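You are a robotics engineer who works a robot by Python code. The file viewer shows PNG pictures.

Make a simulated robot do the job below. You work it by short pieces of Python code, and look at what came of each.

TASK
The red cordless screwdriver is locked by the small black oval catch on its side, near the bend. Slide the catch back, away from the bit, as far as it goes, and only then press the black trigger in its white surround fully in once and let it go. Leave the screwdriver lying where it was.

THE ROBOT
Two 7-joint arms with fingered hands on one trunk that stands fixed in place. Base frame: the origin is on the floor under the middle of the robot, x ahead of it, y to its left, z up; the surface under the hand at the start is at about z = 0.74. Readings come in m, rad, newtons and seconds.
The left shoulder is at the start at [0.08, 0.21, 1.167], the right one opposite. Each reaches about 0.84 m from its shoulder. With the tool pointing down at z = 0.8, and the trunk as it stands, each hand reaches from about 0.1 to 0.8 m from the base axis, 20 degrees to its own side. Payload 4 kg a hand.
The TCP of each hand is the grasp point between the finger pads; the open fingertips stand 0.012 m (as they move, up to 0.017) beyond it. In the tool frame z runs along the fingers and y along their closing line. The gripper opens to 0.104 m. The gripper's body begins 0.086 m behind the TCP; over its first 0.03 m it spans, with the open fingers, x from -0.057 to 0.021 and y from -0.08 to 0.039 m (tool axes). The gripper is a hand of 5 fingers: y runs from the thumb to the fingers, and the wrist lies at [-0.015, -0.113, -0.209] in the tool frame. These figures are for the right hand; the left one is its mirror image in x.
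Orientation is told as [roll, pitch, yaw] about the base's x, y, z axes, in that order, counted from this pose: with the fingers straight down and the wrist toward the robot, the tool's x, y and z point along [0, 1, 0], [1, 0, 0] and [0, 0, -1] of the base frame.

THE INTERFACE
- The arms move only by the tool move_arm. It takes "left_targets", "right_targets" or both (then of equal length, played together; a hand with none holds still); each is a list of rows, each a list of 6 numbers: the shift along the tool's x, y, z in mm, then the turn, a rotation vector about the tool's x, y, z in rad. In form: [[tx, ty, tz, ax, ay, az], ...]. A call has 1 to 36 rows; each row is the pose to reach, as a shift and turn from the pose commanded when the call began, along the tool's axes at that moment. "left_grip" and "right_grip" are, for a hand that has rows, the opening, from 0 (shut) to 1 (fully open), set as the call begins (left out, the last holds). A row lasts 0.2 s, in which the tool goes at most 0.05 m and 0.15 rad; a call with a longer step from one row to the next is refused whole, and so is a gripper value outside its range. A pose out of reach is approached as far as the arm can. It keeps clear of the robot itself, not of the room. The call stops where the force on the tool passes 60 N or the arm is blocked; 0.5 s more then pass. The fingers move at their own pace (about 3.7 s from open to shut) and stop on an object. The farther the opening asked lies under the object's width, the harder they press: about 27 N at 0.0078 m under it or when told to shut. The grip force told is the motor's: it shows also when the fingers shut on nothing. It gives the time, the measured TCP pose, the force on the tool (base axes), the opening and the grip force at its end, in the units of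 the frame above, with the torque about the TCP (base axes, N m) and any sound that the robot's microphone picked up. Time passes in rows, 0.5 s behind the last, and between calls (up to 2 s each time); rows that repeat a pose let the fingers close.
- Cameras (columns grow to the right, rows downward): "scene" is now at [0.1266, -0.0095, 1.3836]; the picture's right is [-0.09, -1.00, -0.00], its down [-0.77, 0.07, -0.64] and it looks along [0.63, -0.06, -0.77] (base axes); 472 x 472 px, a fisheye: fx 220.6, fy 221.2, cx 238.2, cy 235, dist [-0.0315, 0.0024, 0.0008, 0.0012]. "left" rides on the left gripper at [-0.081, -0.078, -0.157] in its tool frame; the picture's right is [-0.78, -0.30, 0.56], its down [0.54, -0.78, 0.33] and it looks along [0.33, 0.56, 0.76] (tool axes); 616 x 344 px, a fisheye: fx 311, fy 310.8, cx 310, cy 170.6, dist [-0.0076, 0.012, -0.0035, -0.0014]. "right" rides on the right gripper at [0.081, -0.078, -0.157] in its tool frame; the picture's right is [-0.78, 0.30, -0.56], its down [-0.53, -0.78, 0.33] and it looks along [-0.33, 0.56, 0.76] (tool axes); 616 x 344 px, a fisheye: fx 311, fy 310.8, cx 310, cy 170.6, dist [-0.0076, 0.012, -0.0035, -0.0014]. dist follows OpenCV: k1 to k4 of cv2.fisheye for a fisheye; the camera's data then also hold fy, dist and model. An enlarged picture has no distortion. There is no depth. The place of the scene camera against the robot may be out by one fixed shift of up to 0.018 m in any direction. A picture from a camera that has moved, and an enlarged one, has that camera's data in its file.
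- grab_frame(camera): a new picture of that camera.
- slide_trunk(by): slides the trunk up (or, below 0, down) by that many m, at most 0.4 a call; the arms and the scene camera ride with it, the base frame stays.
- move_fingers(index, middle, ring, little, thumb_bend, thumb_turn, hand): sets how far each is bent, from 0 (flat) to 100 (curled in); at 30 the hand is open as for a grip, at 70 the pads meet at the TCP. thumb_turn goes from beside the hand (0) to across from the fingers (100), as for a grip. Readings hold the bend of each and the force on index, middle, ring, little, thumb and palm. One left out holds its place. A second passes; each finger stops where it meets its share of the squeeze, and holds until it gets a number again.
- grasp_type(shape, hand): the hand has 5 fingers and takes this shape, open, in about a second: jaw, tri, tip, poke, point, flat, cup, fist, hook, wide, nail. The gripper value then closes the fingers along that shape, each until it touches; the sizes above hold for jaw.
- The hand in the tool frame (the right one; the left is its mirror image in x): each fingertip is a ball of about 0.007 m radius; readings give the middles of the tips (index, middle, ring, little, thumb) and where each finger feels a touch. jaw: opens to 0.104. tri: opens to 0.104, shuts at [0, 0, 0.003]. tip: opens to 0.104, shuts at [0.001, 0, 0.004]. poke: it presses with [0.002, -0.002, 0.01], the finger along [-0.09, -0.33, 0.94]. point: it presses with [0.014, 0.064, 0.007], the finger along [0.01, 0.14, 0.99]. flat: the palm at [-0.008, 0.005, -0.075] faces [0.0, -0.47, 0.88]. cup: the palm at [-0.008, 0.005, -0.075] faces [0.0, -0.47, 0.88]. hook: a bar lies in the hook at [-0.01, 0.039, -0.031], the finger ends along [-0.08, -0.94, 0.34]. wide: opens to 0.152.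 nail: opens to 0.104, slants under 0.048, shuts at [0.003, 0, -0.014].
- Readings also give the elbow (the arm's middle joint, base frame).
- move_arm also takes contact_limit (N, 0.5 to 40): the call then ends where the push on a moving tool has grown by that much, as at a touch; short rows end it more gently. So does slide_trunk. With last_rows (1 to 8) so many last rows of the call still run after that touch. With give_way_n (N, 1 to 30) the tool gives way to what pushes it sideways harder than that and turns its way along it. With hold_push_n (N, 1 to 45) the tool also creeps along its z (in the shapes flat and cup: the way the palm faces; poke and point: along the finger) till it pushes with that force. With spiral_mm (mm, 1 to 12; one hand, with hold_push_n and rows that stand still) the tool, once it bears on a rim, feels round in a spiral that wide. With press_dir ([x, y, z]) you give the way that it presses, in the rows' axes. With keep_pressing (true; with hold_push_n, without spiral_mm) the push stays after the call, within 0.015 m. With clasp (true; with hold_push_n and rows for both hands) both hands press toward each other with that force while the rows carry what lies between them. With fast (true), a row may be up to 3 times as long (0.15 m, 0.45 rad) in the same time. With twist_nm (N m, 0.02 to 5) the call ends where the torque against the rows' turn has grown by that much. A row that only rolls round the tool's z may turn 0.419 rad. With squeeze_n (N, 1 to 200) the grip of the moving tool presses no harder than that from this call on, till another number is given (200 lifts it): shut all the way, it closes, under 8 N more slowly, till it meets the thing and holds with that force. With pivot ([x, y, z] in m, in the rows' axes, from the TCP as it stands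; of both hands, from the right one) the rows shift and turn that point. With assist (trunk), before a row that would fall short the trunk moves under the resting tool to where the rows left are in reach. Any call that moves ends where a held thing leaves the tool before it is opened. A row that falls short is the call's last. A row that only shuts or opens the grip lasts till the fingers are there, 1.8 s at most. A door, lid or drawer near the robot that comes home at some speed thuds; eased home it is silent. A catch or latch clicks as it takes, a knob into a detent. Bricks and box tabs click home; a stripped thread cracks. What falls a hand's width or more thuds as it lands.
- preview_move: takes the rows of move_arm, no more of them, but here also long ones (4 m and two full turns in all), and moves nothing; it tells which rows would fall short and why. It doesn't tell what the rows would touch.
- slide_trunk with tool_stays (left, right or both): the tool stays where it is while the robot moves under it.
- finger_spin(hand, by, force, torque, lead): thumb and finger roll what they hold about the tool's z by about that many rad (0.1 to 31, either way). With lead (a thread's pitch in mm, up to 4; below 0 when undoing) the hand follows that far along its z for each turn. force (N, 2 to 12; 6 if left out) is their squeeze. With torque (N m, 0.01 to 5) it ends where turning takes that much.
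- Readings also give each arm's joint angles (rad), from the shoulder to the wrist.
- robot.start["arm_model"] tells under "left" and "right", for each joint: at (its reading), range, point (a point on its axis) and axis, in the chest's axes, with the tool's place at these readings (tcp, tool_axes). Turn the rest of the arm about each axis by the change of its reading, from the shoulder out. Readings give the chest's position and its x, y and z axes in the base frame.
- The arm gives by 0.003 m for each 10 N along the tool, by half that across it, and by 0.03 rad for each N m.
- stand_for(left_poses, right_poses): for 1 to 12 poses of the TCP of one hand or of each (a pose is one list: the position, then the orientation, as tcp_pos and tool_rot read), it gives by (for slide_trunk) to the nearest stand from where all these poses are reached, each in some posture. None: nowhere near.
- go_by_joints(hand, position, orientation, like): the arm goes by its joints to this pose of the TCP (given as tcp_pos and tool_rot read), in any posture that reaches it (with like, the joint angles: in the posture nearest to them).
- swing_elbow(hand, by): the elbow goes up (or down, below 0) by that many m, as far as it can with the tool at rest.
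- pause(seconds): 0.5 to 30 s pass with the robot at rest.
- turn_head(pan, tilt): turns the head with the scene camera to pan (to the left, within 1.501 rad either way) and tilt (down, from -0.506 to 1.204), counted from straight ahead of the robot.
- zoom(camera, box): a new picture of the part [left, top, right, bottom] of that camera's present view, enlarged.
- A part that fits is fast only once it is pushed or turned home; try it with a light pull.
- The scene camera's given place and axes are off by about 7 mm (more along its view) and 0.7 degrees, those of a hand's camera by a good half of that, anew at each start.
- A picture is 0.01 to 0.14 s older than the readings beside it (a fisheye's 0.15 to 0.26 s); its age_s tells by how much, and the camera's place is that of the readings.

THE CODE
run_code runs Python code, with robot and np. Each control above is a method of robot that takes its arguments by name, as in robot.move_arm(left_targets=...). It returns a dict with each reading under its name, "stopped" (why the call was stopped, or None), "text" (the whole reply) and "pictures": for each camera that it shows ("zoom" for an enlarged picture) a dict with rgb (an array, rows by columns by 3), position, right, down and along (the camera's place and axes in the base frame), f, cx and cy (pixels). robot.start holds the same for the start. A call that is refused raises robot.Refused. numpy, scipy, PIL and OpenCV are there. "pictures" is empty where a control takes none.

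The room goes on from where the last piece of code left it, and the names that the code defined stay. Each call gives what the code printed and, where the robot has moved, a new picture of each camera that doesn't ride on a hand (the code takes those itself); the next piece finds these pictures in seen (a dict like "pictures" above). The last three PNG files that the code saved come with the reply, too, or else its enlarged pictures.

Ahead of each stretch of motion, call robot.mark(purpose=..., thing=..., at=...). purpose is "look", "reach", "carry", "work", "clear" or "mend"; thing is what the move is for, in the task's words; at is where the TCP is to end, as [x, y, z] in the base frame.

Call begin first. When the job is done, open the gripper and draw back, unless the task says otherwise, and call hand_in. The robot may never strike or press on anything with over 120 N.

Request:
begin()

```text
The code runs in /workdir/runs/start0.
time_s: 0.0
left_tcp_pos: [0.4711, 0.1021, 0.9712]
left_tool_rot: [0.001, 0.002, -0.002]
left_force: [-0.2, -0.9, -0.1]
left_torque: [0.04, -0.05, 0.0]
left_gripper_width: 0.1041
left_gripper_force: 0.0
left_shape: jaw
left_bend: [30.0, 30.0, 30.0, 30.0, 30.0, 97.0]
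left_finger forces: [0.0, 0.0, 0.0, 0.1, 0.1, 0.0]
left_fingertips: [[-0.006, 0.0579, 0.0036], [0.0112, 0.0592, 0.0039], [0.0273, 0.0599, 0.0003], [0.0438, 0.0566, -0.0189], [0.0001, -0.0592, 0.0022]]
left_joint angles: [-0.239, 0.623, -0.103, 2.002, -0.157, -2.002, 0.23]
left_elbow: [0.2373, 0.1726, 0.9137]
right_tcp_pos: [0.504, -0.2718, 1.0011]
right_tool_rot: [0.001, 0.001, -0.001]
right_force: [-0.6, -0.9, -0.4]
right_torque: [-0.04, 0.01, 0.05]
right_gripper_width: 0.1035
right_gripper_force: 0.1
right_shape: jaw
right_bend: [30.0, 30.0, 30.0, 30.0, 30.0, 97.0]
right_finger forces: [0.0, 0.0, 0.1, 0.1, 0.0, 0.0]
right_fingertips: [[0.0059, 0.0575, 0.0031], [-0.0102, 0.0599, 0.0037], [-0.0285, 0.0594, 0.0008], [-0.0437, 0.0569, -0.019], [-0.0001, -0.0593, 0.0029]]
right_joint angles: [0.251, 0.763, -0.012, 1.89, 0.169, -2.014, -0.117]
right_elbow: [0.2654, -0.2564, 0.9359]
trunk travel left (down, up): [-0.542, 0.298]
chest position: [0.0033, -0.0015, 1.1676]
chest axes: [[1.0, -0.0002, -0.0026], [0.0002, 1.0, 0.0005], [0.0026, -0.0005, 1.0]]
head pan, tilt: [-0.094, 0.878]
at 0 s; pictures: scene
```

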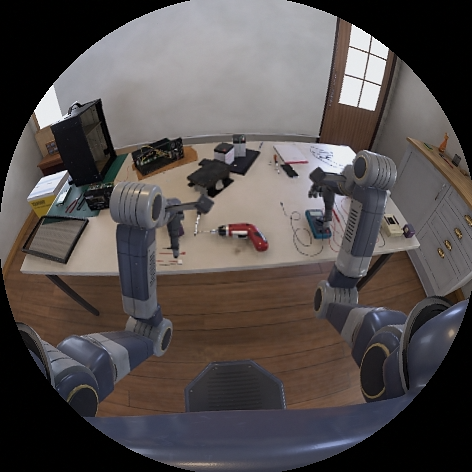

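```python
r=robot.zoom(camera="scene",box=[190,195,280,275])
z=r['pictures']['zoom']
print({k:v for k,v in z.items() if k!='rgb'}, z['rgb'].shape)
print(r['text'])
r2=robot.zoom(camera="scene",box=[140,130,340,290])
for c in ['left','right']:
    r3=robot.grab_frame(camera=c)
    from PIL import Image
    Image.fromarray(r3['pictures'][c]['rgb']).save(c+'.png')
Image.fromarray(z['rgb']).save('z.png')
print(robot.start.keys()); print(robot.start['arm_model'])
```

```text
{'position': array([ 0.1266, -0.0095,  1.3836]), 'right': array([-9.470e-02, -9.955e-01, -2.000e-04]), 'down': array([-0.7675,  0.0732, -0.6368]), 'along': array([ 0.634 , -0.0601, -0.771 ]), 'f': 1126.1, 'cx': 253.0, 'cy': 235.8, 'age_s': 0.236} (472, 472, 3)
5.10 times; it has an f, cx and cy of its own
dict_keys(['stopped', 'text', 'time_s', 'left_tcp_pos', 'left_tool_rot', 'left_force', 'left_torque', 'left_gripper_width', 'left_gripper_force', 'left_shape', 'left_bend', 'left_finger forces', 'left_fingertips', 'left_joint angles', 'left_elbow', 'right_tcp_pos', 'right_tool_rot', 'right_force', 'right_torque', 'right_gripper_width', 'right_gripper_force', 'right_shape', 'right_bend', 'right_finger forces', 'right_fingertips', 'right_joint angles', 'right_elbow', 'trunk travel left (down, up)', 'chest position', 'chest axes', 'head pan, tilt', 'pictures', 'arm_model'])
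{'left': {'at': [-0.23876, 0.62361, -0.10332, 2.00207, -0.15778, -2.00242, 0.22951], 'range': [[-1.8675, 1.8675], [-1.15192, 2.16421], [-2.56563, 2.56563], [0.03491, 2.56563], [-2.86234, 2.86234], [-2.00713, 2.00713], [-3.00197, 3.00197]], 'point': [[0.0768, 0.2106, 0.0702], [0.077, 0.2106, 0.0002], [0.1282, 0.1981, -0.0727], [0.2327, 0.1748, -0.2545], [0.2593, 0.16, -0.1613], [0.3513, 0.1179, 0.0158], [0.3937, 0.1179, -0.0399]], 'axis': [[-0.0026, 0.0005, 1.0], [-0.2364, -0.9716, -0.0001], [-0.5696, 0.1385, 0.8102], [-0.3163, -0.9467, -0.0606], [-0.451, 0.2063, -0.8683], [-0.1813, -0.9738, -0.1372], [-0.6051, 0.0005, 0.7961]], 'slides': [False, False, False, False, False, False, False], 'tcp': [0.4656, 0.1028, -0.1929], 'tool_axes': [[0.0001, 1.0, -0.0005], [1.0, -0.0001, 0.0042], [0.0042, -0.0005, -1.0]]}, 'right': {'at': [0.25185, 0.76323, -0.01134, 1.88984, 0.1686, -2.01394, -0.11746], 'range': [[-1.8675, 1.8675], [-1.15192, 2.16421], [-2.56563, 2.56563], [0.03491, 2.56563], [-2.86234, 2.86234], [-2.00713, 2.00713], [-3.00197, 3.00197]], 'point': [[0.0768, -0.2094, 0.0704], [0.077, -0.2094, 0.0004], [0.1374, -0.225, -0.0645], [0.2644, -0.2578, -0.2297], [0.2909, -0.2637, -0.1355], [0.3837, -0.2853, 0.0449], [0.426, -0.2853, -0.0108]], 'axis': [[0.0026, -0.0005, -1.0], [-0.2491, -0.9685, -0.0002], [0.6713, -0.1726, -0.7208], [-0.2412, -0.9705, 0.0077], [0.4549, -0.106, 0.8842], [-0.094, -0.9931, -0.0707], [0.605, -0.0005, -0.7962]], 'slides': [False, False, False, False, False, False, False], 'tcp': [0.498, -0.2704, -0.1639], 'tool_axes': [[0.0006, 1.0, -0.0002], [1.0, -0.0006, 0.004], [0.004, -0.0002, -1.0]]}}
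at 0 s; pictures: left.png, right.png, z.png
```

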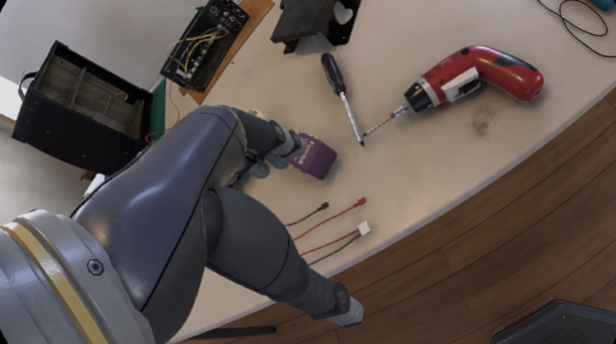

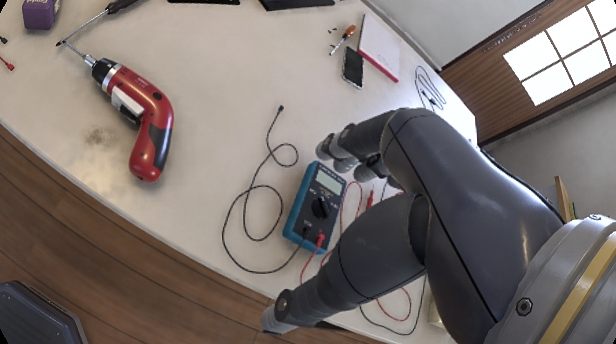

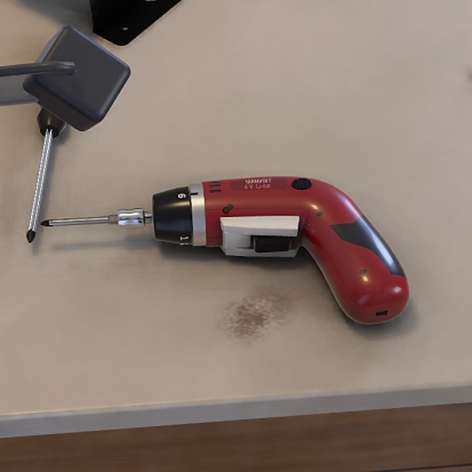

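```python
P={}
def Z(name,cam,box,scale=2):
    r=robot.zoom(camera=cam,box=box); z=r['pictures']['zoom']; P[name]=z
    im=Image.fromarray(z['rgb']); im=im.resize((im.width*scale,im.height*scale),Image.LANCZOS); im.save(name+'.png')
    print(name,r['text'],z['rgb'].shape,{k:v for k,v in z.items() if k!='rgb'})
Z('s0','scene',[212,205,274,267])
Z('l0','left',[395,30,555,120])
Z('r0','right',[50,45,220,190])
```

```text
s0 7.50 times; it has an f, cx and cy of its own (472, 472, 3) {'position': array([ 0.1266, -0.0095,  1.3836]), 'right': array([-9.470e-02, -9.955e-01, -2.000e-04]), 'down': array([-0.7675,  0.0732, -0.6368]), 'along': array([ 0.634 , -0.0601, -0.771 ]), 'f': 1655.4, 'cx': 198.5, 'cy': 227.8, 'age_s': 0.236}
l0 2.39 times; it has an f, cx and cy of its own (616, 616, 3) {'position': array([0.3933, 0.0204, 1.1297]), 'right': array([-0.2957, -0.7752, -0.5582]), 'down': array([-0.7773,  0.535 , -0.331 ]), 'along': array([ 0.5552,  0.336 , -0.7607]), 'f': 742.1, 'cx': -210.4, 'cy': 607.5, 'age_s': 0.193}
r0 2.18 times; it has an f, cx and cy of its own (616, 616, 3) {'position': array([ 0.4264, -0.1889,  1.1562]), 'right': array([ 0.2974, -0.7762,  0.556 ]), 'down': array([-0.7761, -0.5357, -0.3327]), 'along': array([ 0.556 , -0.3326, -0.7617]), 'f': 679.5, 'cx': 818.7, 'cy': 477.5, 'age_s': 0.176}
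at 0 s; pictures: s0.png, l0.png, r0.png
```

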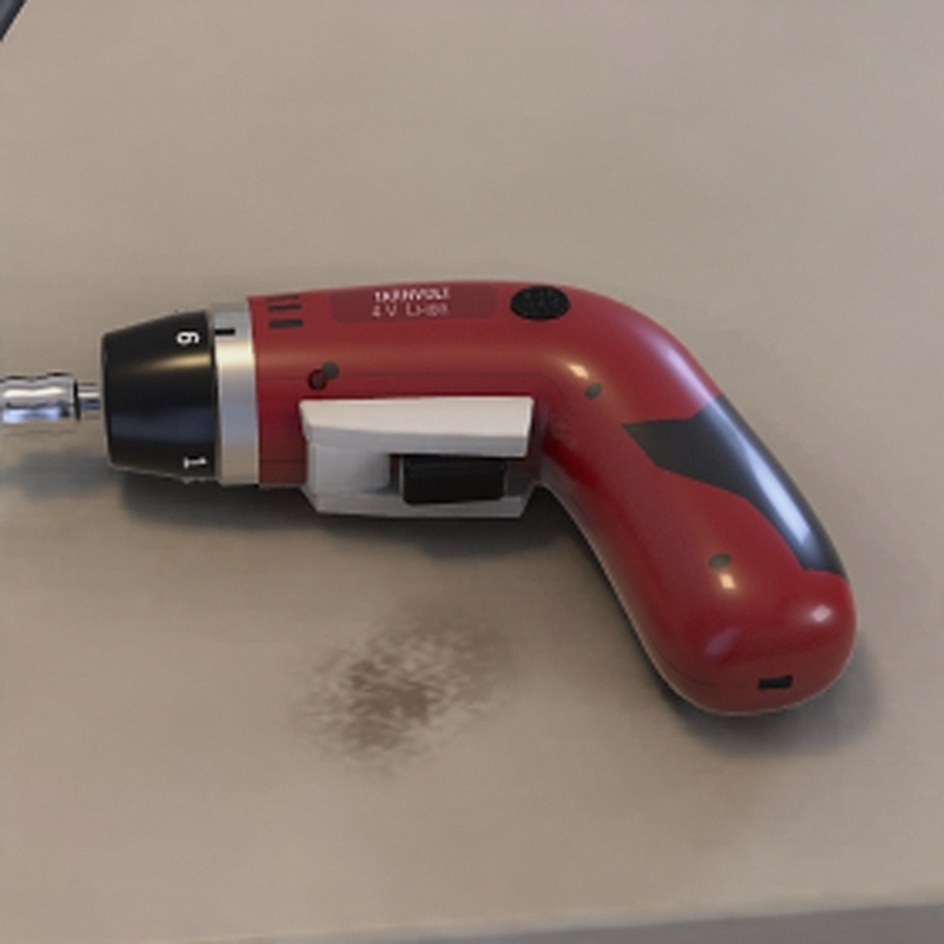

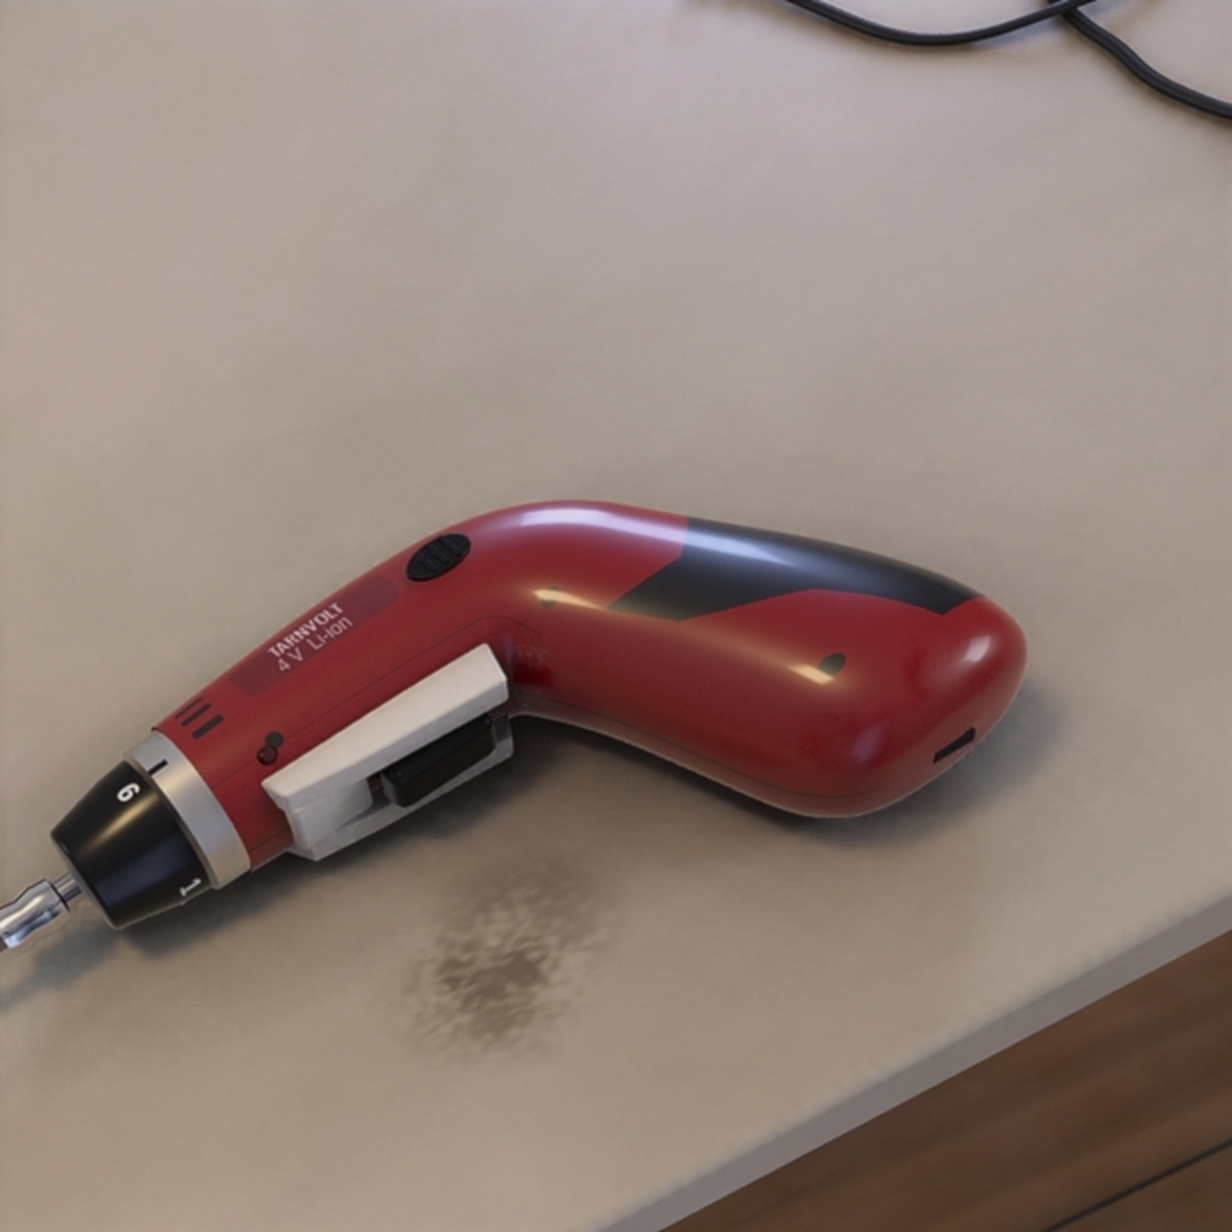

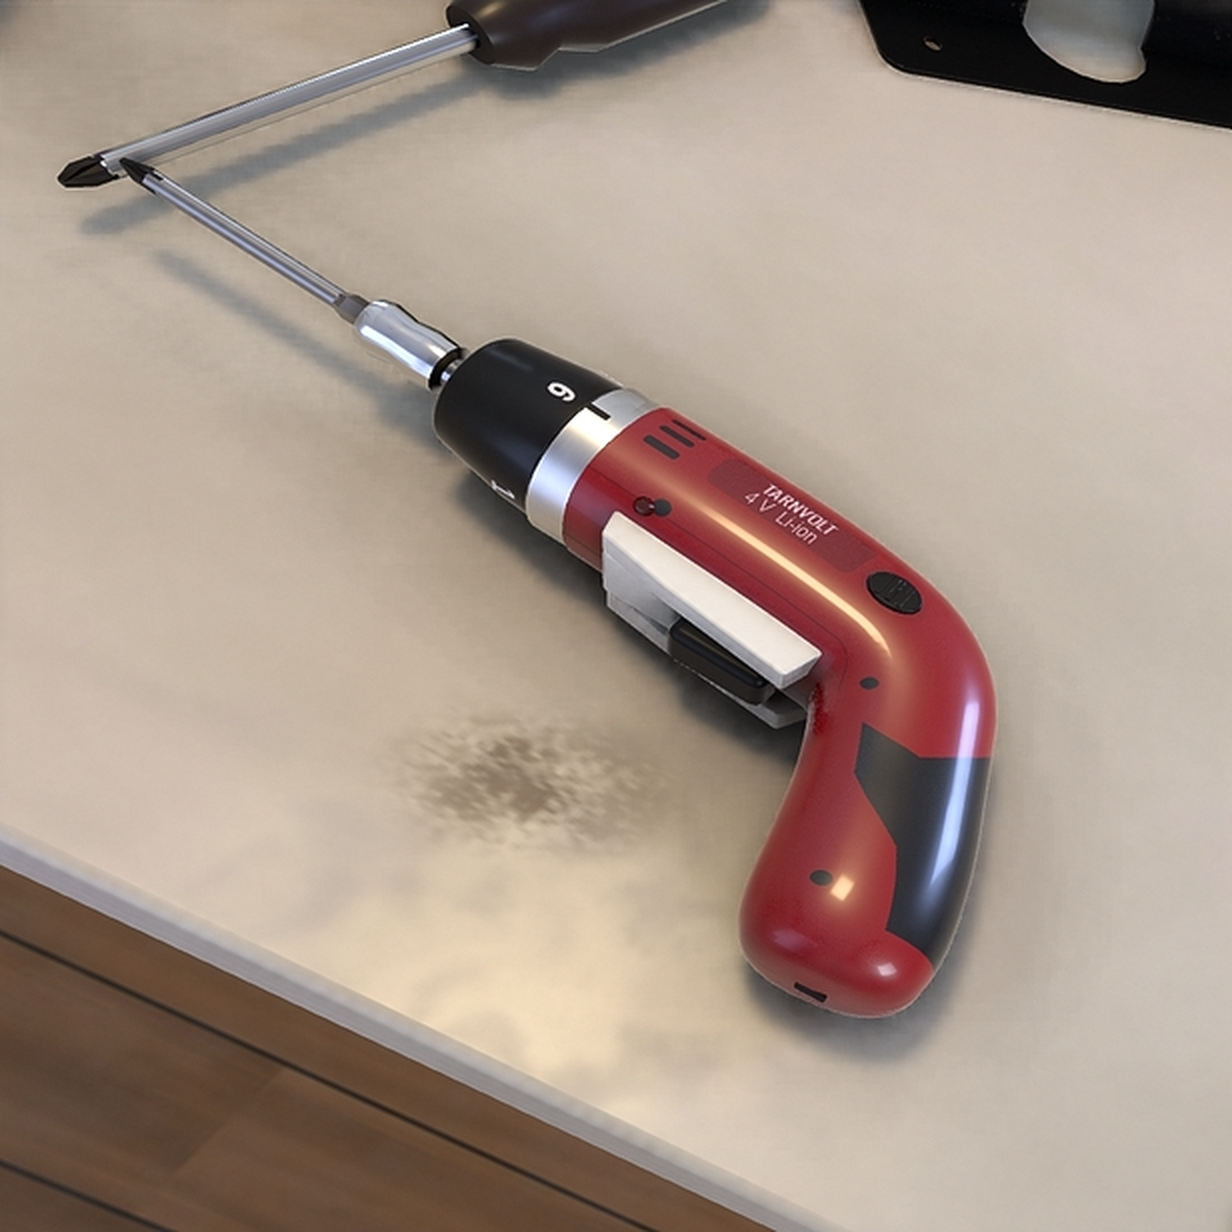

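```python
Z('l1','left',[432,42,496,106])
Z('r1','right',[100,70,170,135])
def ray(name,u,v,scale=2):
    z=P[name]; u=(u+0.5)/scale-0.5; v=(v+0.5)/scale-0.5
    d=z['along']+z['right']*(u-z['cx'])/z['f']+z['down']*(v-z['cy'])/z['f']
    return np.array(z['position']),d/np.linalg.norm(d)
def tri(obs):
    A=np.zeros((3,3));b=np.zeros(3);R=[]
    for o in obs:
        p,d=ray(*o);M=np.eye(3)-np.outer(d,d);A+=M;b+=M@p;R.append((p,M))
    x=np.linalg.solve(A,b)
    return x,[round(1000*np.linalg.norm(M@(x-p)),1) for p,M in R]
def proj(name,X,scale=2):
    z=P[name];d=np.array(X)-z['position'];w=d@z['along']
    return ((z['cx']+z['f']*(d@z['right'])/w+0.5)*scale-0.5,(z['cy']+z['f']*(d@z['down'])/w+0.5)*scale-0.5)
np.set_printoptions(precision=4,suppress=True)
F={'catch':[(540,301),(438,557),(894,592)],
'screw1':[(593,391),(549,596),(869,683)],
'screw2':[(720,561),(832,663),(821,877)],
'screw0':[(331,370),(274,739),(662,508)],
'led':[(317,379),(267,754),(645,506)],
'usb':[(775,683),(955,745),(811,992)],
'six':[(187,338),(128,792),(562,391)],
'wTL':[(301,402),(262,781),(616,513)],
'wTR':[(532,397),(487,644),(821,653)],
'wTR2':[(529,438),(505,682),(781,675)],
'wBR':[(523,515),(513,753),(777,727)],
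'stain':[(392,690),(510,972),(520,778)],
}
for k,v in F.items():
    o=[(n,)+p for n,p in zip(['s0','l0','r0'],v)]
    print(k,tri(o),tri(o[1:]))
```

```text
l1 6.34 times; it has an f, cx and cy of its own (616, 616, 3) {'position': array([0.3933, 0.0204, 1.1297]), 'right': array([-0.2957, -0.7752, -0.5582]), 'down': array([-0.7773,  0.535 , -0.331 ]), 'along': array([ 0.5552,  0.336 , -0.7607]), 'f': 1972.5, 'cx': -830.3, 'cy': 1027.8, 'age_s': 0.193}
r1 5.60 times; it has an f, cx and cy of its own (616, 616, 3) {'position': array([ 0.4264, -0.1889,  1.1562]), 'right': array([ 0.2974, -0.7762,  0.556 ]), 'down': array([-0.7761, -0.5357, -0.3327]), 'along': array([ 0.556 , -0.3326, -0.7617]), 'f': 1743.1, 'cx': 1463.1, 'cy': 766.5, 'age_s': 0.176}
catch (array([ 0.6488, -0.0993,  0.7997]), [np.float64(6.4), np.float64(3.3), np.float64(4.2)]) (array([ 0.6472, -0.1025,  0.8005]), [np.float64(1.9), np.float64(1.9)])
screw1 (array([ 0.6232, -0.1089,  0.7965]), [np.float64(6.4), np.float64(3.4), np.float64(4.4)]) (array([ 0.6219, -0.1122,  0.7974]), [np.float64(2.1), np.float64(2.1)])
screw2 (array([ 0.5689, -0.1303,  0.7994]), [np.float64(6.6), np.float64(3.3), np.float64(4.5)]) (array([ 0.5683, -0.1337,  0.7995]), [np.float64(2.0), np.float64(2.0)])
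screw0 (array([ 0.6345, -0.0482,  0.7964]), [np.float64(6.3), np.float64(3.7), np.float64(4.1)]) (array([ 0.6321, -0.0516,  0.7985]), [np.float64(2.0), np.float64(2.0)])
led (array([ 0.633 , -0.0449,  0.7951]), [np.float64(6.5), np.float64(3.8), np.float64(4.0)]) (array([ 0.6304, -0.0485,  0.7974]), [np.float64(1.9), np.float64(1.9)])
usb (array([ 0.55  , -0.1418,  0.7777]), [np.float64(7.0), np.float64(3.3), np.float64(4.9)]) (array([ 0.5496, -0.1456,  0.7772]), [np.float64(2.1), np.float64(2.1)])
six (array([ 0.6474, -0.015 ,  0.7963]), [np.float64(6.4), np.float64(4.0), np.float64(3.8)]) (array([ 0.644 , -0.0189,  0.7994]), [np.float64(1.7), np.float64(1.7)])
wTL (array([ 0.6289, -0.0407,  0.7921]), [np.float64(6.5), np.float64(3.8), np.float64(4.3)]) (array([ 0.6263, -0.0443,  0.7944]), [np.float64(2.2), np.float64(2.2)])
wTR (array([ 0.6252, -0.095 ,  0.7926]), [np.float64(6.7), np.float64(3.3), np.float64(4.3)]) (array([ 0.6237, -0.0984,  0.7933]), [np.float64(1.8), np.float64(1.8)])
wTR2 (array([ 0.6137, -0.0922,  0.7921]), [np.float64(5.9), np.float64(3.1), np.float64(3.9)]) (array([ 0.6124, -0.0952,  0.793 ]), [np.float64(1.8), np.float64(1.8)])
wBR (array([ 0.6152, -0.0924,  0.7615]), [np.float64(6.4), np.float64(3.3), np.float64(4.2)]) (array([ 0.6138, -0.0956,  0.7625]), [np.float64(1.9), np.float64(1.9)])
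stain (array([ 0.5676, -0.0582,  0.7597]), [np.float64(8.2), np.float64(4.6), np.float64(4.1)]) (array([ 0.5657, -0.0625,  0.7617]), [np.float64(0.8), np.float64(0.8)])
at 0 s; pictures: l1.png, r1.png
```

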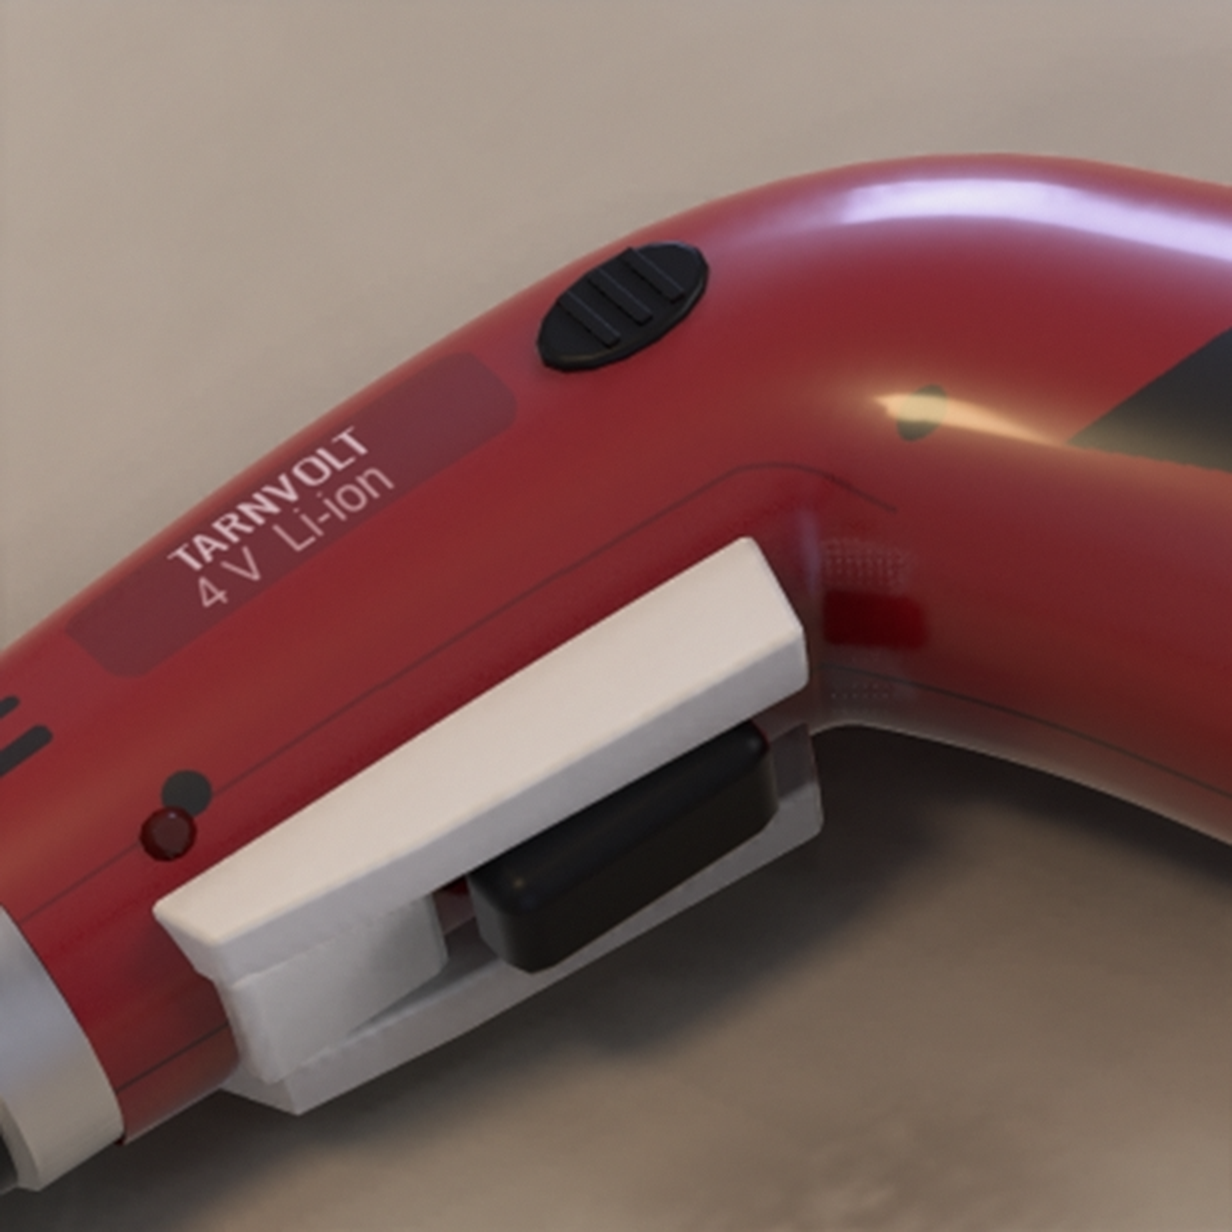

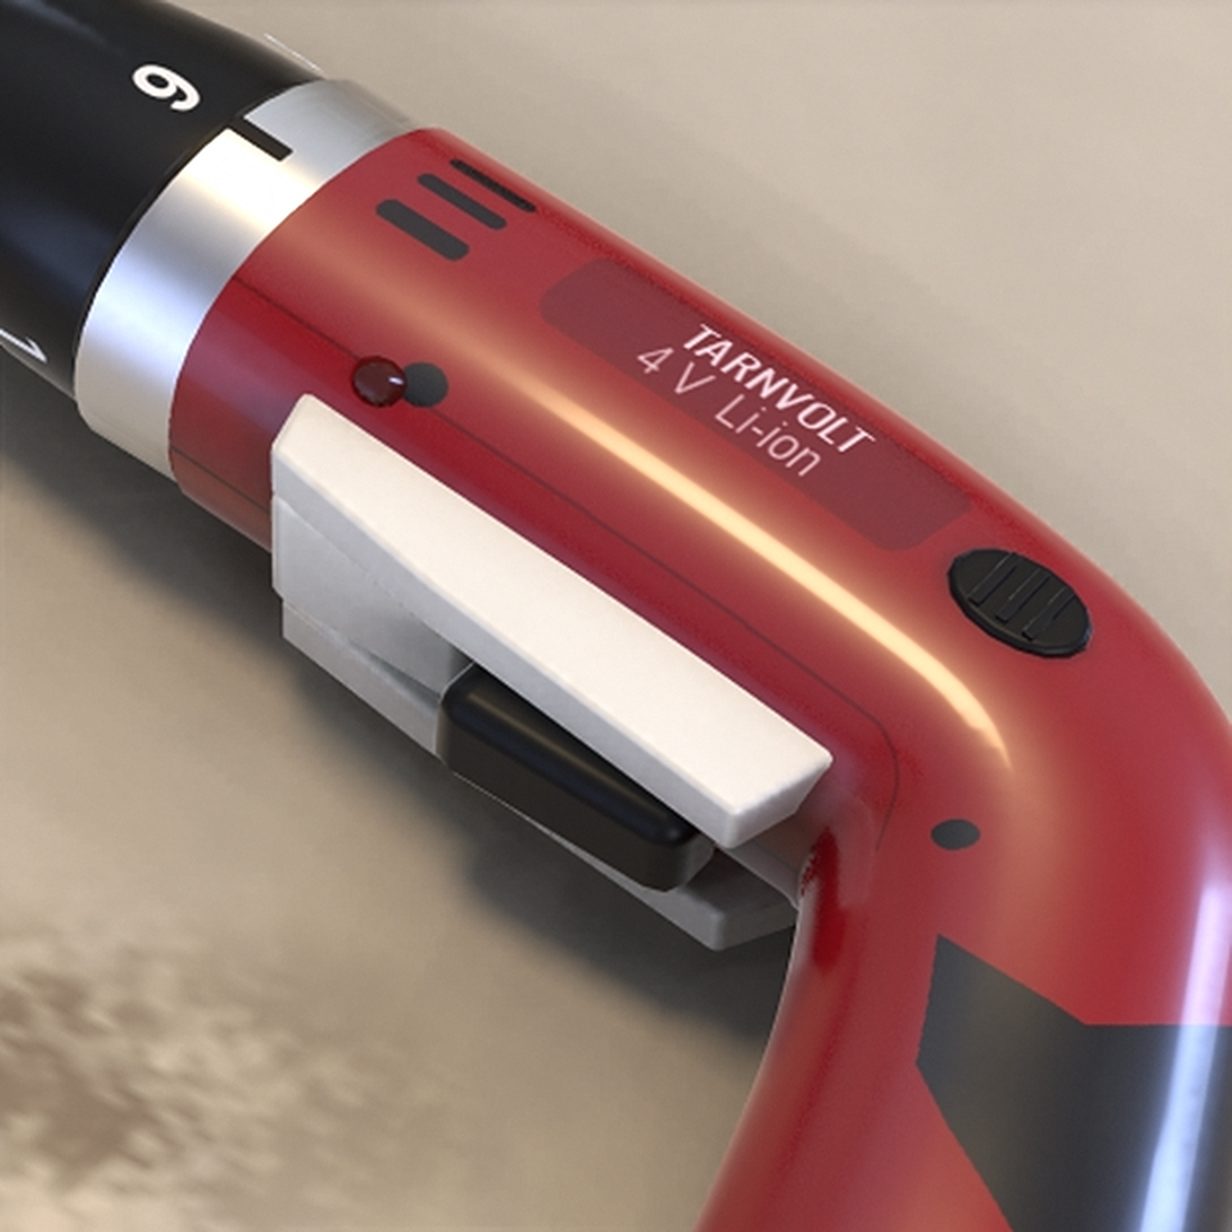

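```python
Z('sL','scene',[130,170,230,270])
Z('sR','scene',[285,140,385,240])
Z('sW','scene',[140,120,340,290])
```

```text
sL 4.10 times; it has an f, cx and cy of its own (472, 472, 3) {'position': array([ 0.1266, -0.0095,  1.3836]), 'right': array([-0.0947, -0.9955, -0.0002]), 'down': array([-0.7675,  0.0732, -0.6368]), 'along': array([ 0.634 , -0.0601, -0.771 ]), 'f': 904.0, 'cx': 505.4, 'cy': 308.0, 'age_s': 0.236}
sR 3.23 times; it has an f, cx and cy of its own (472, 472, 3) {'position': array([ 0.1266, -0.0095,  1.3836]), 'right': array([-0.0947, -0.9955, -0.0002]), 'down': array([-0.7675,  0.0732, -0.6368]), 'along': array([ 0.634 , -0.0601, -0.771 ]), 'f': 712.8, 'cx': -153.9, 'cy': 428.0, 'age_s': 0.236}
sW 1.93 times; it has an f, cx and cy of its own (472, 472, 3) {'position': array([ 0.1266, -0.0095,  1.3836]), 'right': array([-0.0947, -0.9955, -0.0002]), 'down': array([-0.7675,  0.0732, -0.6368]), 'along': array([ 0.634 , -0.0601, -0.771 ]), 'f': 426.4, 'cx': 230.7, 'cy': 312.6, 'age_s': 0.236}
at 0 s; pictures: sL.png, sR.png, sW.png
```

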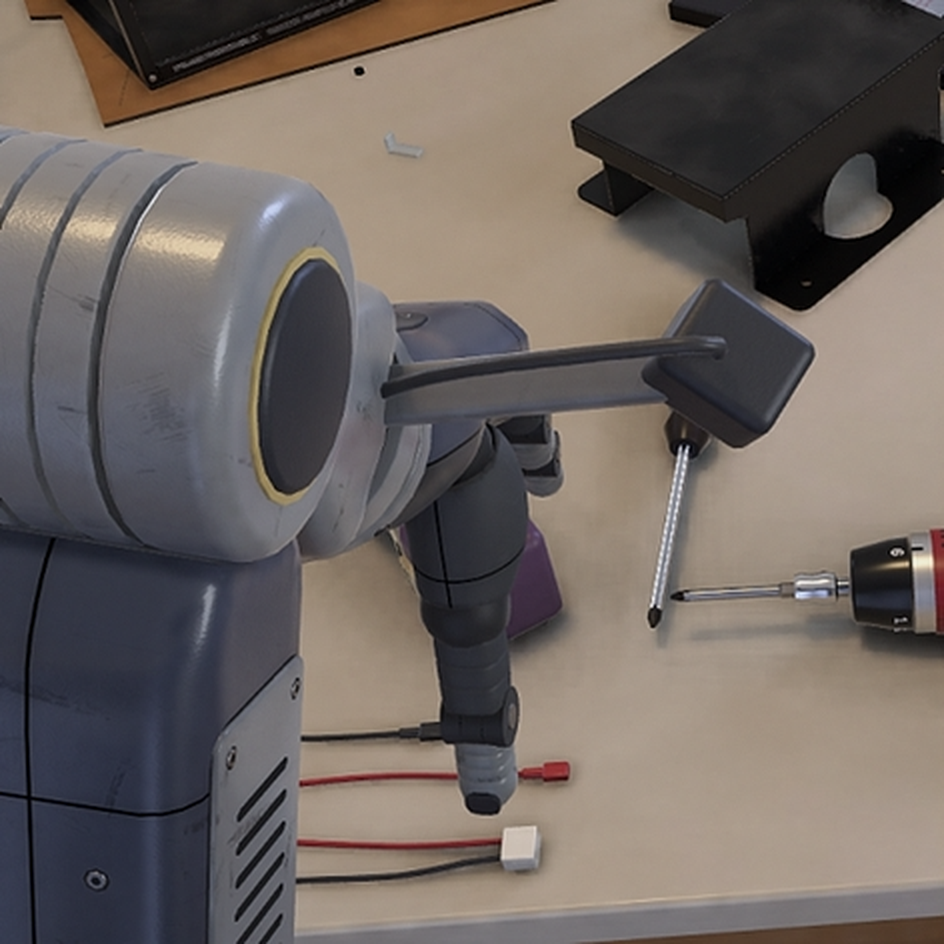

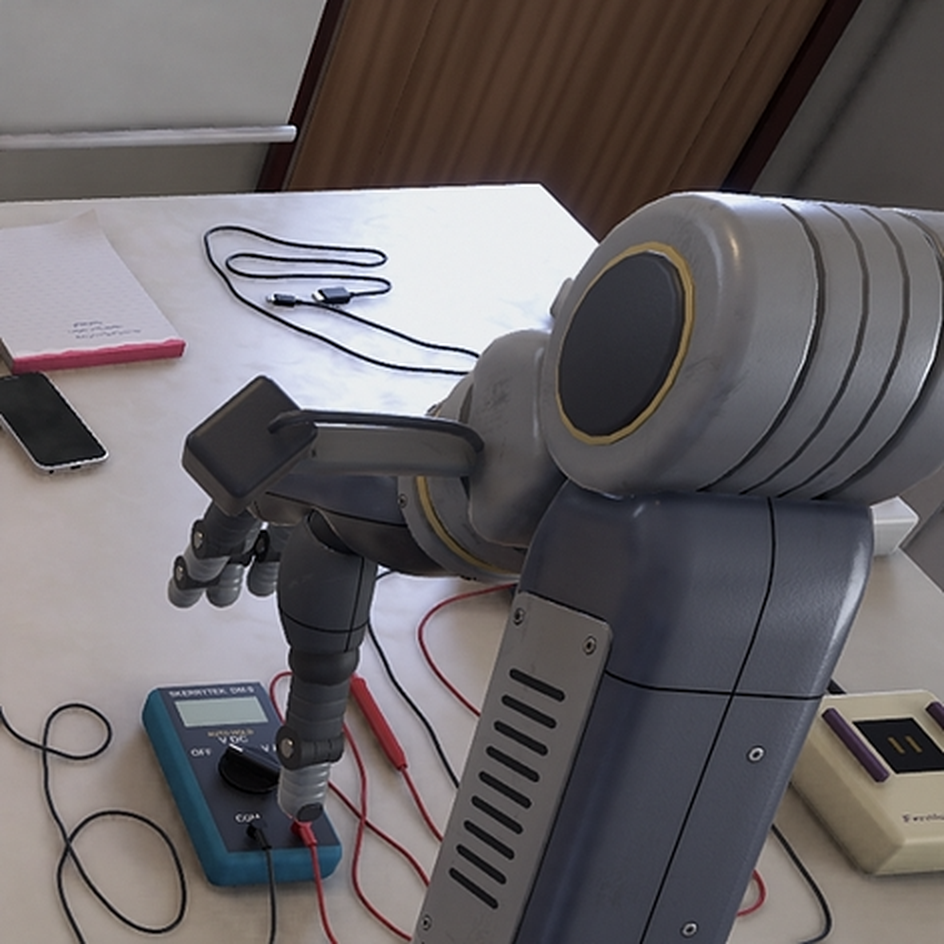

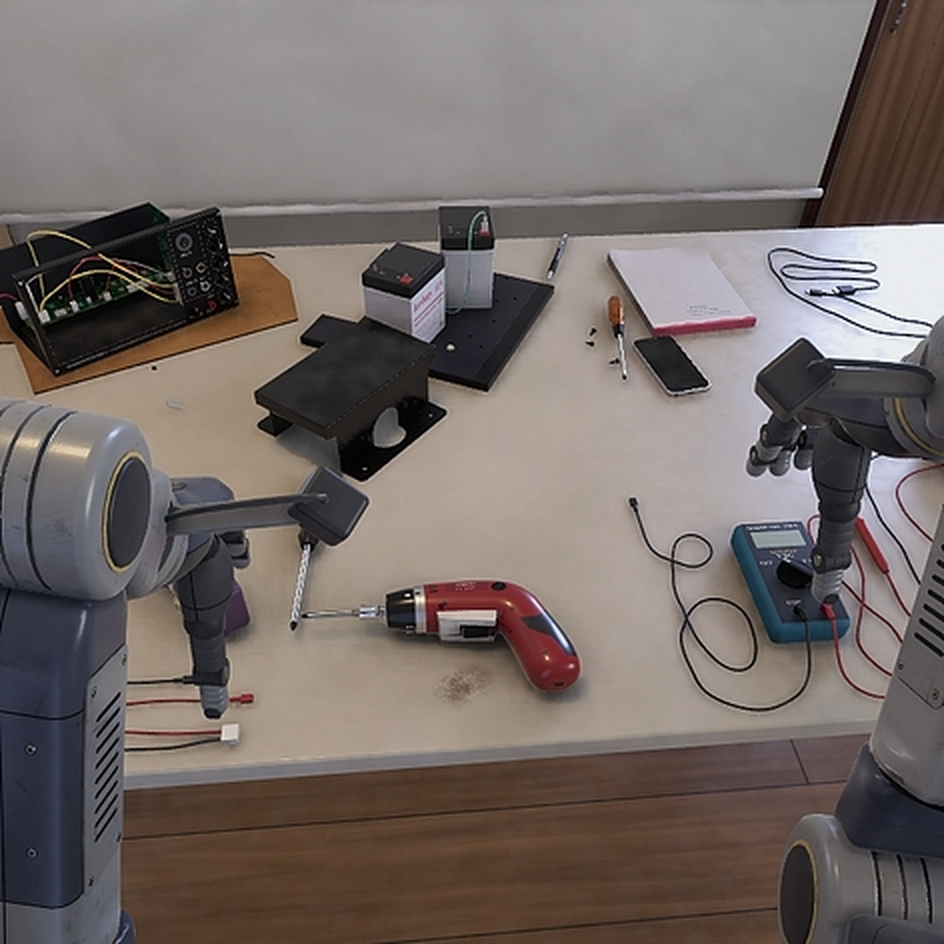

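```python
Z('l2','left',[265,10,415,160])
Z('l3','left',[280,185,420,335])
Z('r2','right',[225,90,365,230])
```

```text
l2 3.53 times; it has an f, cx and cy of its own (616, 616, 3) {'position': array([0.3933, 0.0204, 1.1297]), 'right': array([-0.2957, -0.7752, -0.5582]), 'down': array([-0.7773,  0.535 , -0.331 ]), 'along': array([ 0.5552,  0.336 , -0.7607]), 'f': 1098.6, 'cx': 182.6, 'cy': 653.6, 'age_s': 0.193}
l3 3.48 times; it has an f, cx and cy of its own (616, 616, 3) {'position': array([0.3933, 0.0204, 1.1297]), 'right': array([-0.2957, -0.7752, -0.5582]), 'down': array([-0.7773,  0.535 , -0.331 ]), 'along': array([ 0.5552,  0.336 , -0.7607]), 'f': 1083.1, 'cx': 143.0, 'cy': -50.5, 'age_s': 0.193}
r2 4.20 times; it has an f, cx and cy of its own (616, 616, 3) {'position': array([ 0.4264, -0.1889,  1.1562]), 'right': array([ 0.2974, -0.7762,  0.556 ]), 'down': array([-0.7761, -0.5357, -0.3327]), 'along': array([ 0.556 , -0.3326, -0.7617]), 'f': 1306.9, 'cx': 375.8, 'cy': 356.0, 'age_s': 0.176}
at 0 s; pictures: l2.png, l3.png, r2.png
```

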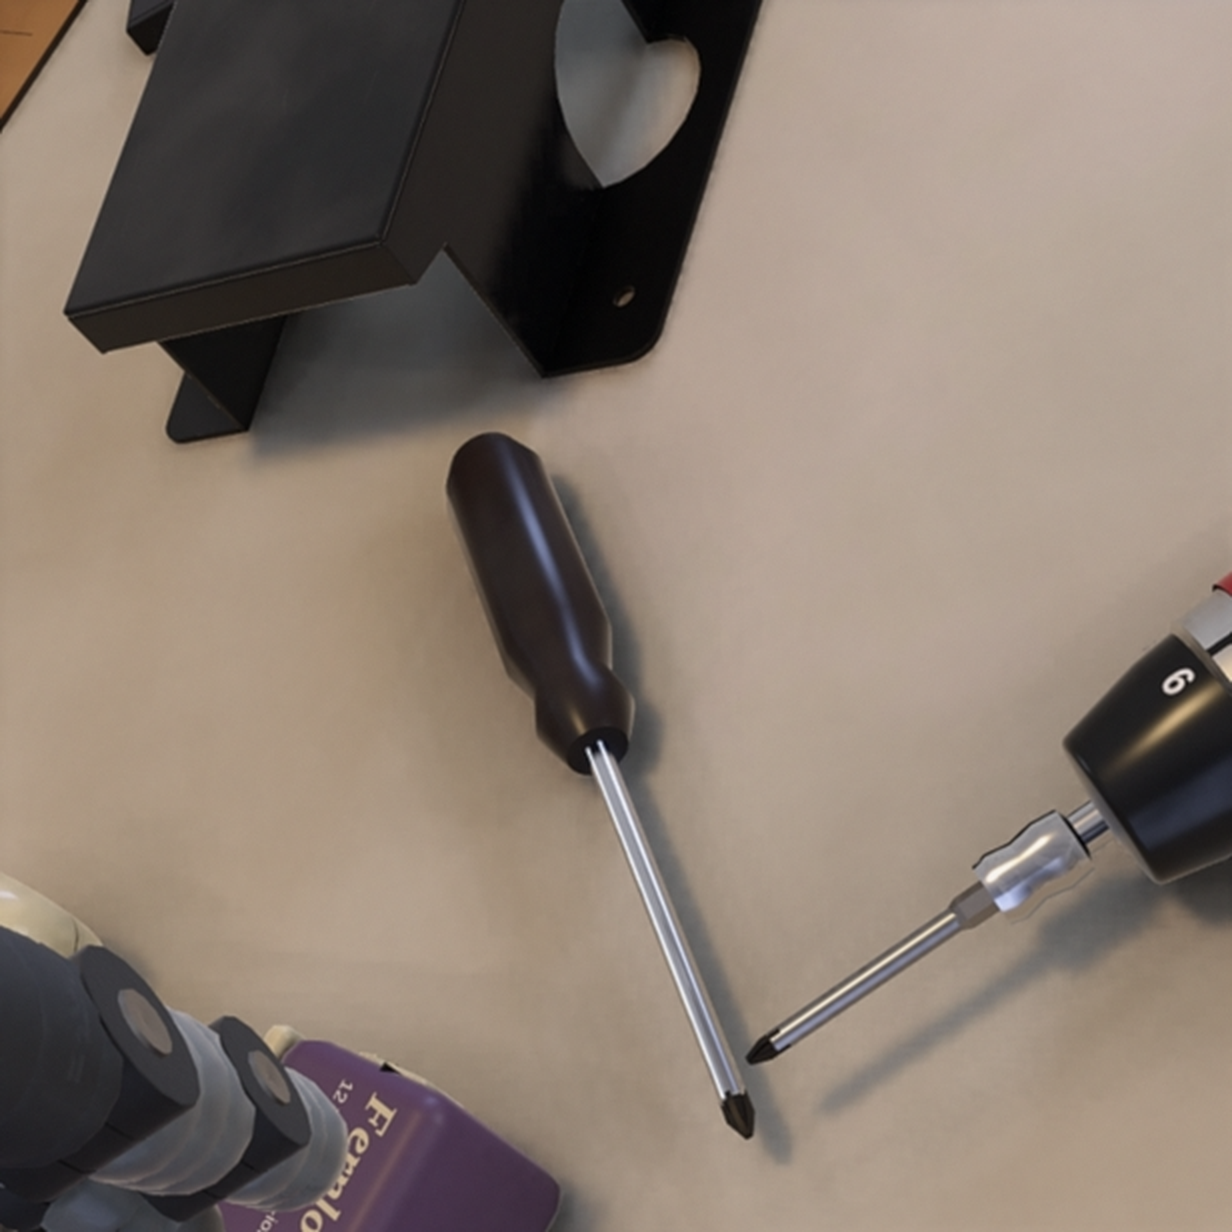

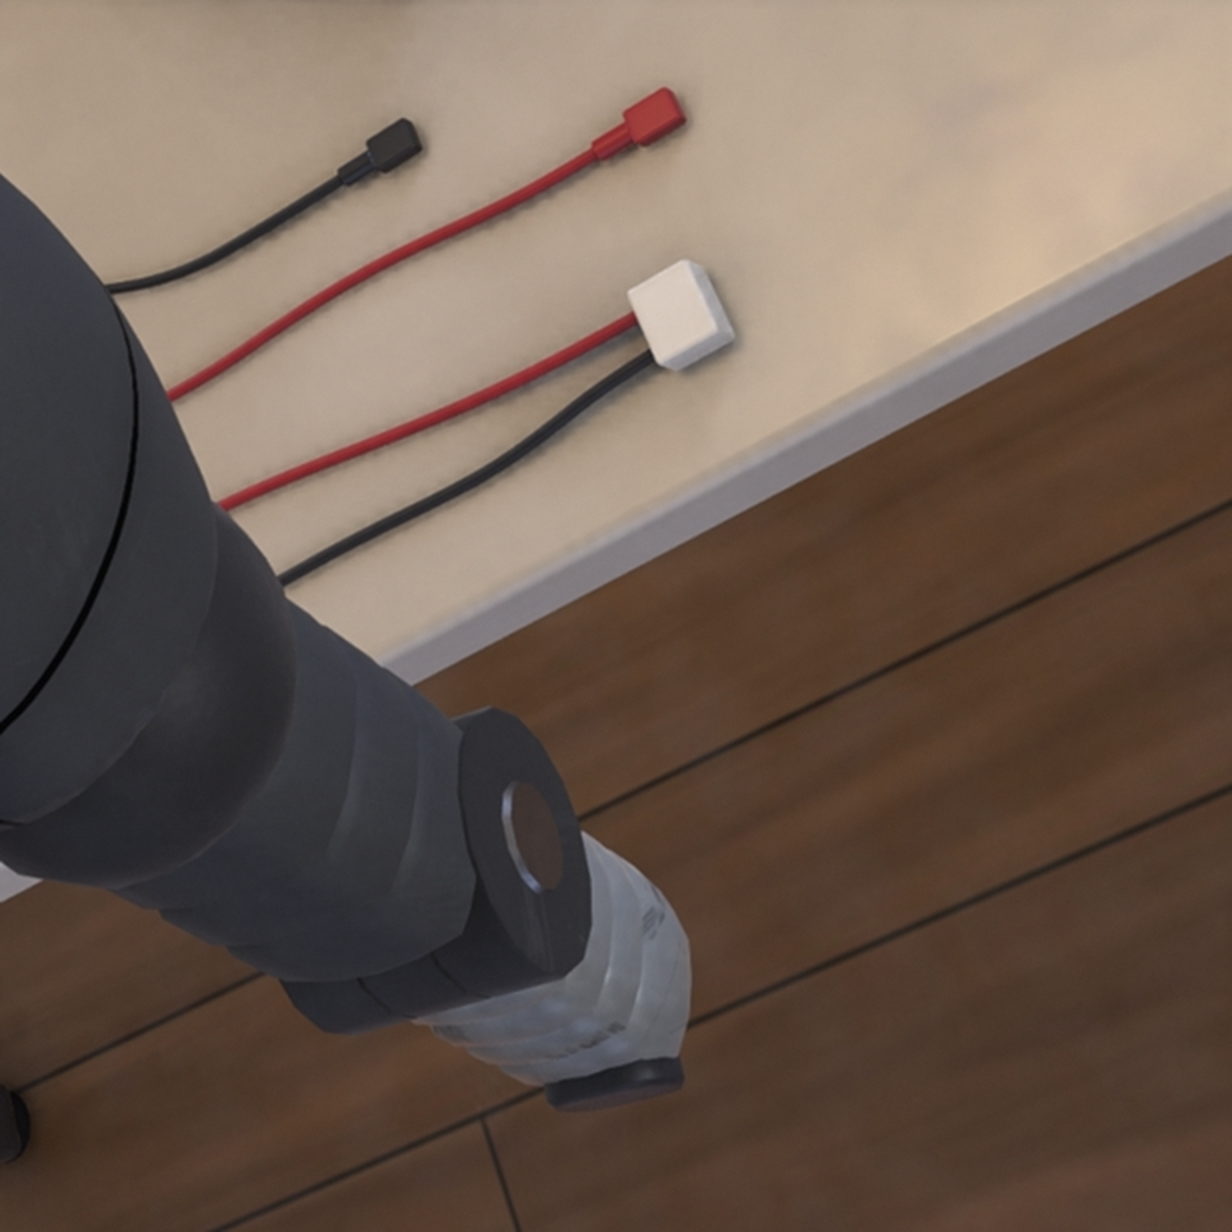

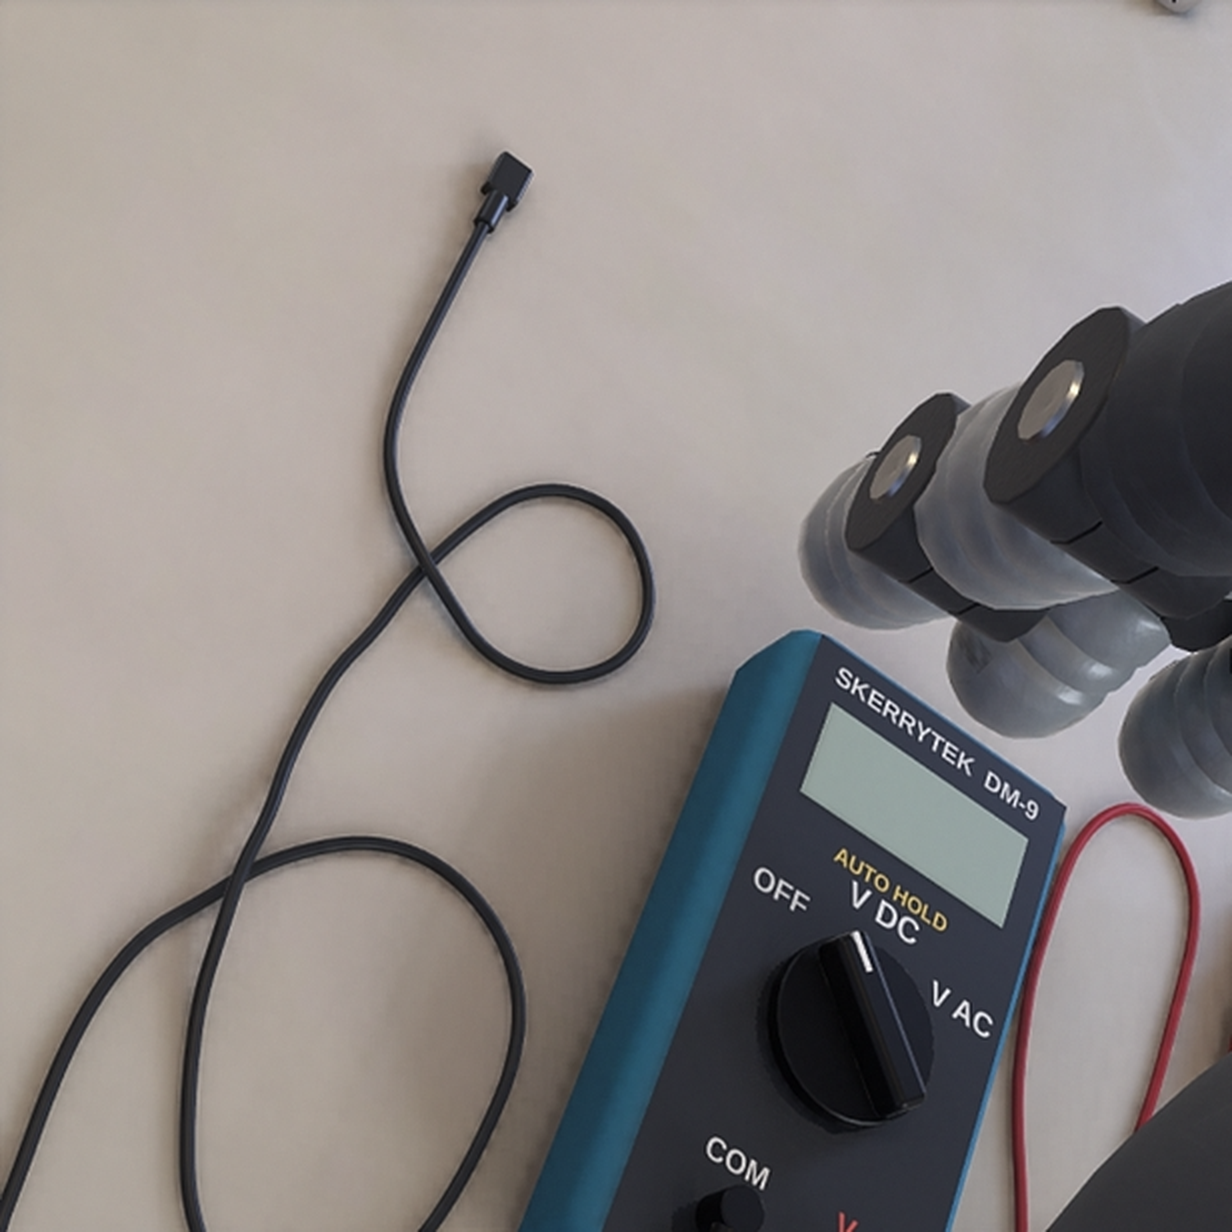

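```python
Z('r3','right',[225,214,355,344])
Z('r4','right',[0,0,110,110])
Z('l4','left',[516,0,616,100])
```

```text
r3 3.94 times; it has an f, cx and cy of its own (616, 616, 3) {'position': array([ 0.4264, -0.1889,  1.1562]), 'right': array([ 0.2974, -0.7762,  0.556 ]), 'down': array([-0.7761, -0.5357, -0.3327]), 'along': array([ 0.556 , -0.3326, -0.7617]), 'f': 1224.5, 'cx': 400.8, 'cy': -172.5, 'age_s': 0.176}
r4 1.04 times; it has an f, cx and cy of its own (616, 616, 3) {'position': array([ 0.4264, -0.1889,  1.1562]), 'right': array([ 0.2974, -0.7762,  0.556 ]), 'down': array([-0.7761, -0.5357, -0.3327]), 'along': array([ 0.556 , -0.3326, -0.7617]), 'f': 322.0, 'cx': 690.3, 'cy': 690.3, 'age_s': 0.176}
l4 1.06 times; it has an f, cx and cy of its own (616, 616, 3) {'position': array([0.3933, 0.0204, 1.1297]), 'right': array([-0.2957, -0.7752, -0.5582]), 'down': array([-0.7773,  0.535 , -0.331 ]), 'along': array([ 0.5552,  0.336 , -0.7607]), 'f': 329.3, 'cx': -90.3, 'cy': 706.0, 'age_s': 0.193}
at 0 s; pictures: r3.png, r4.png, l4.png
```

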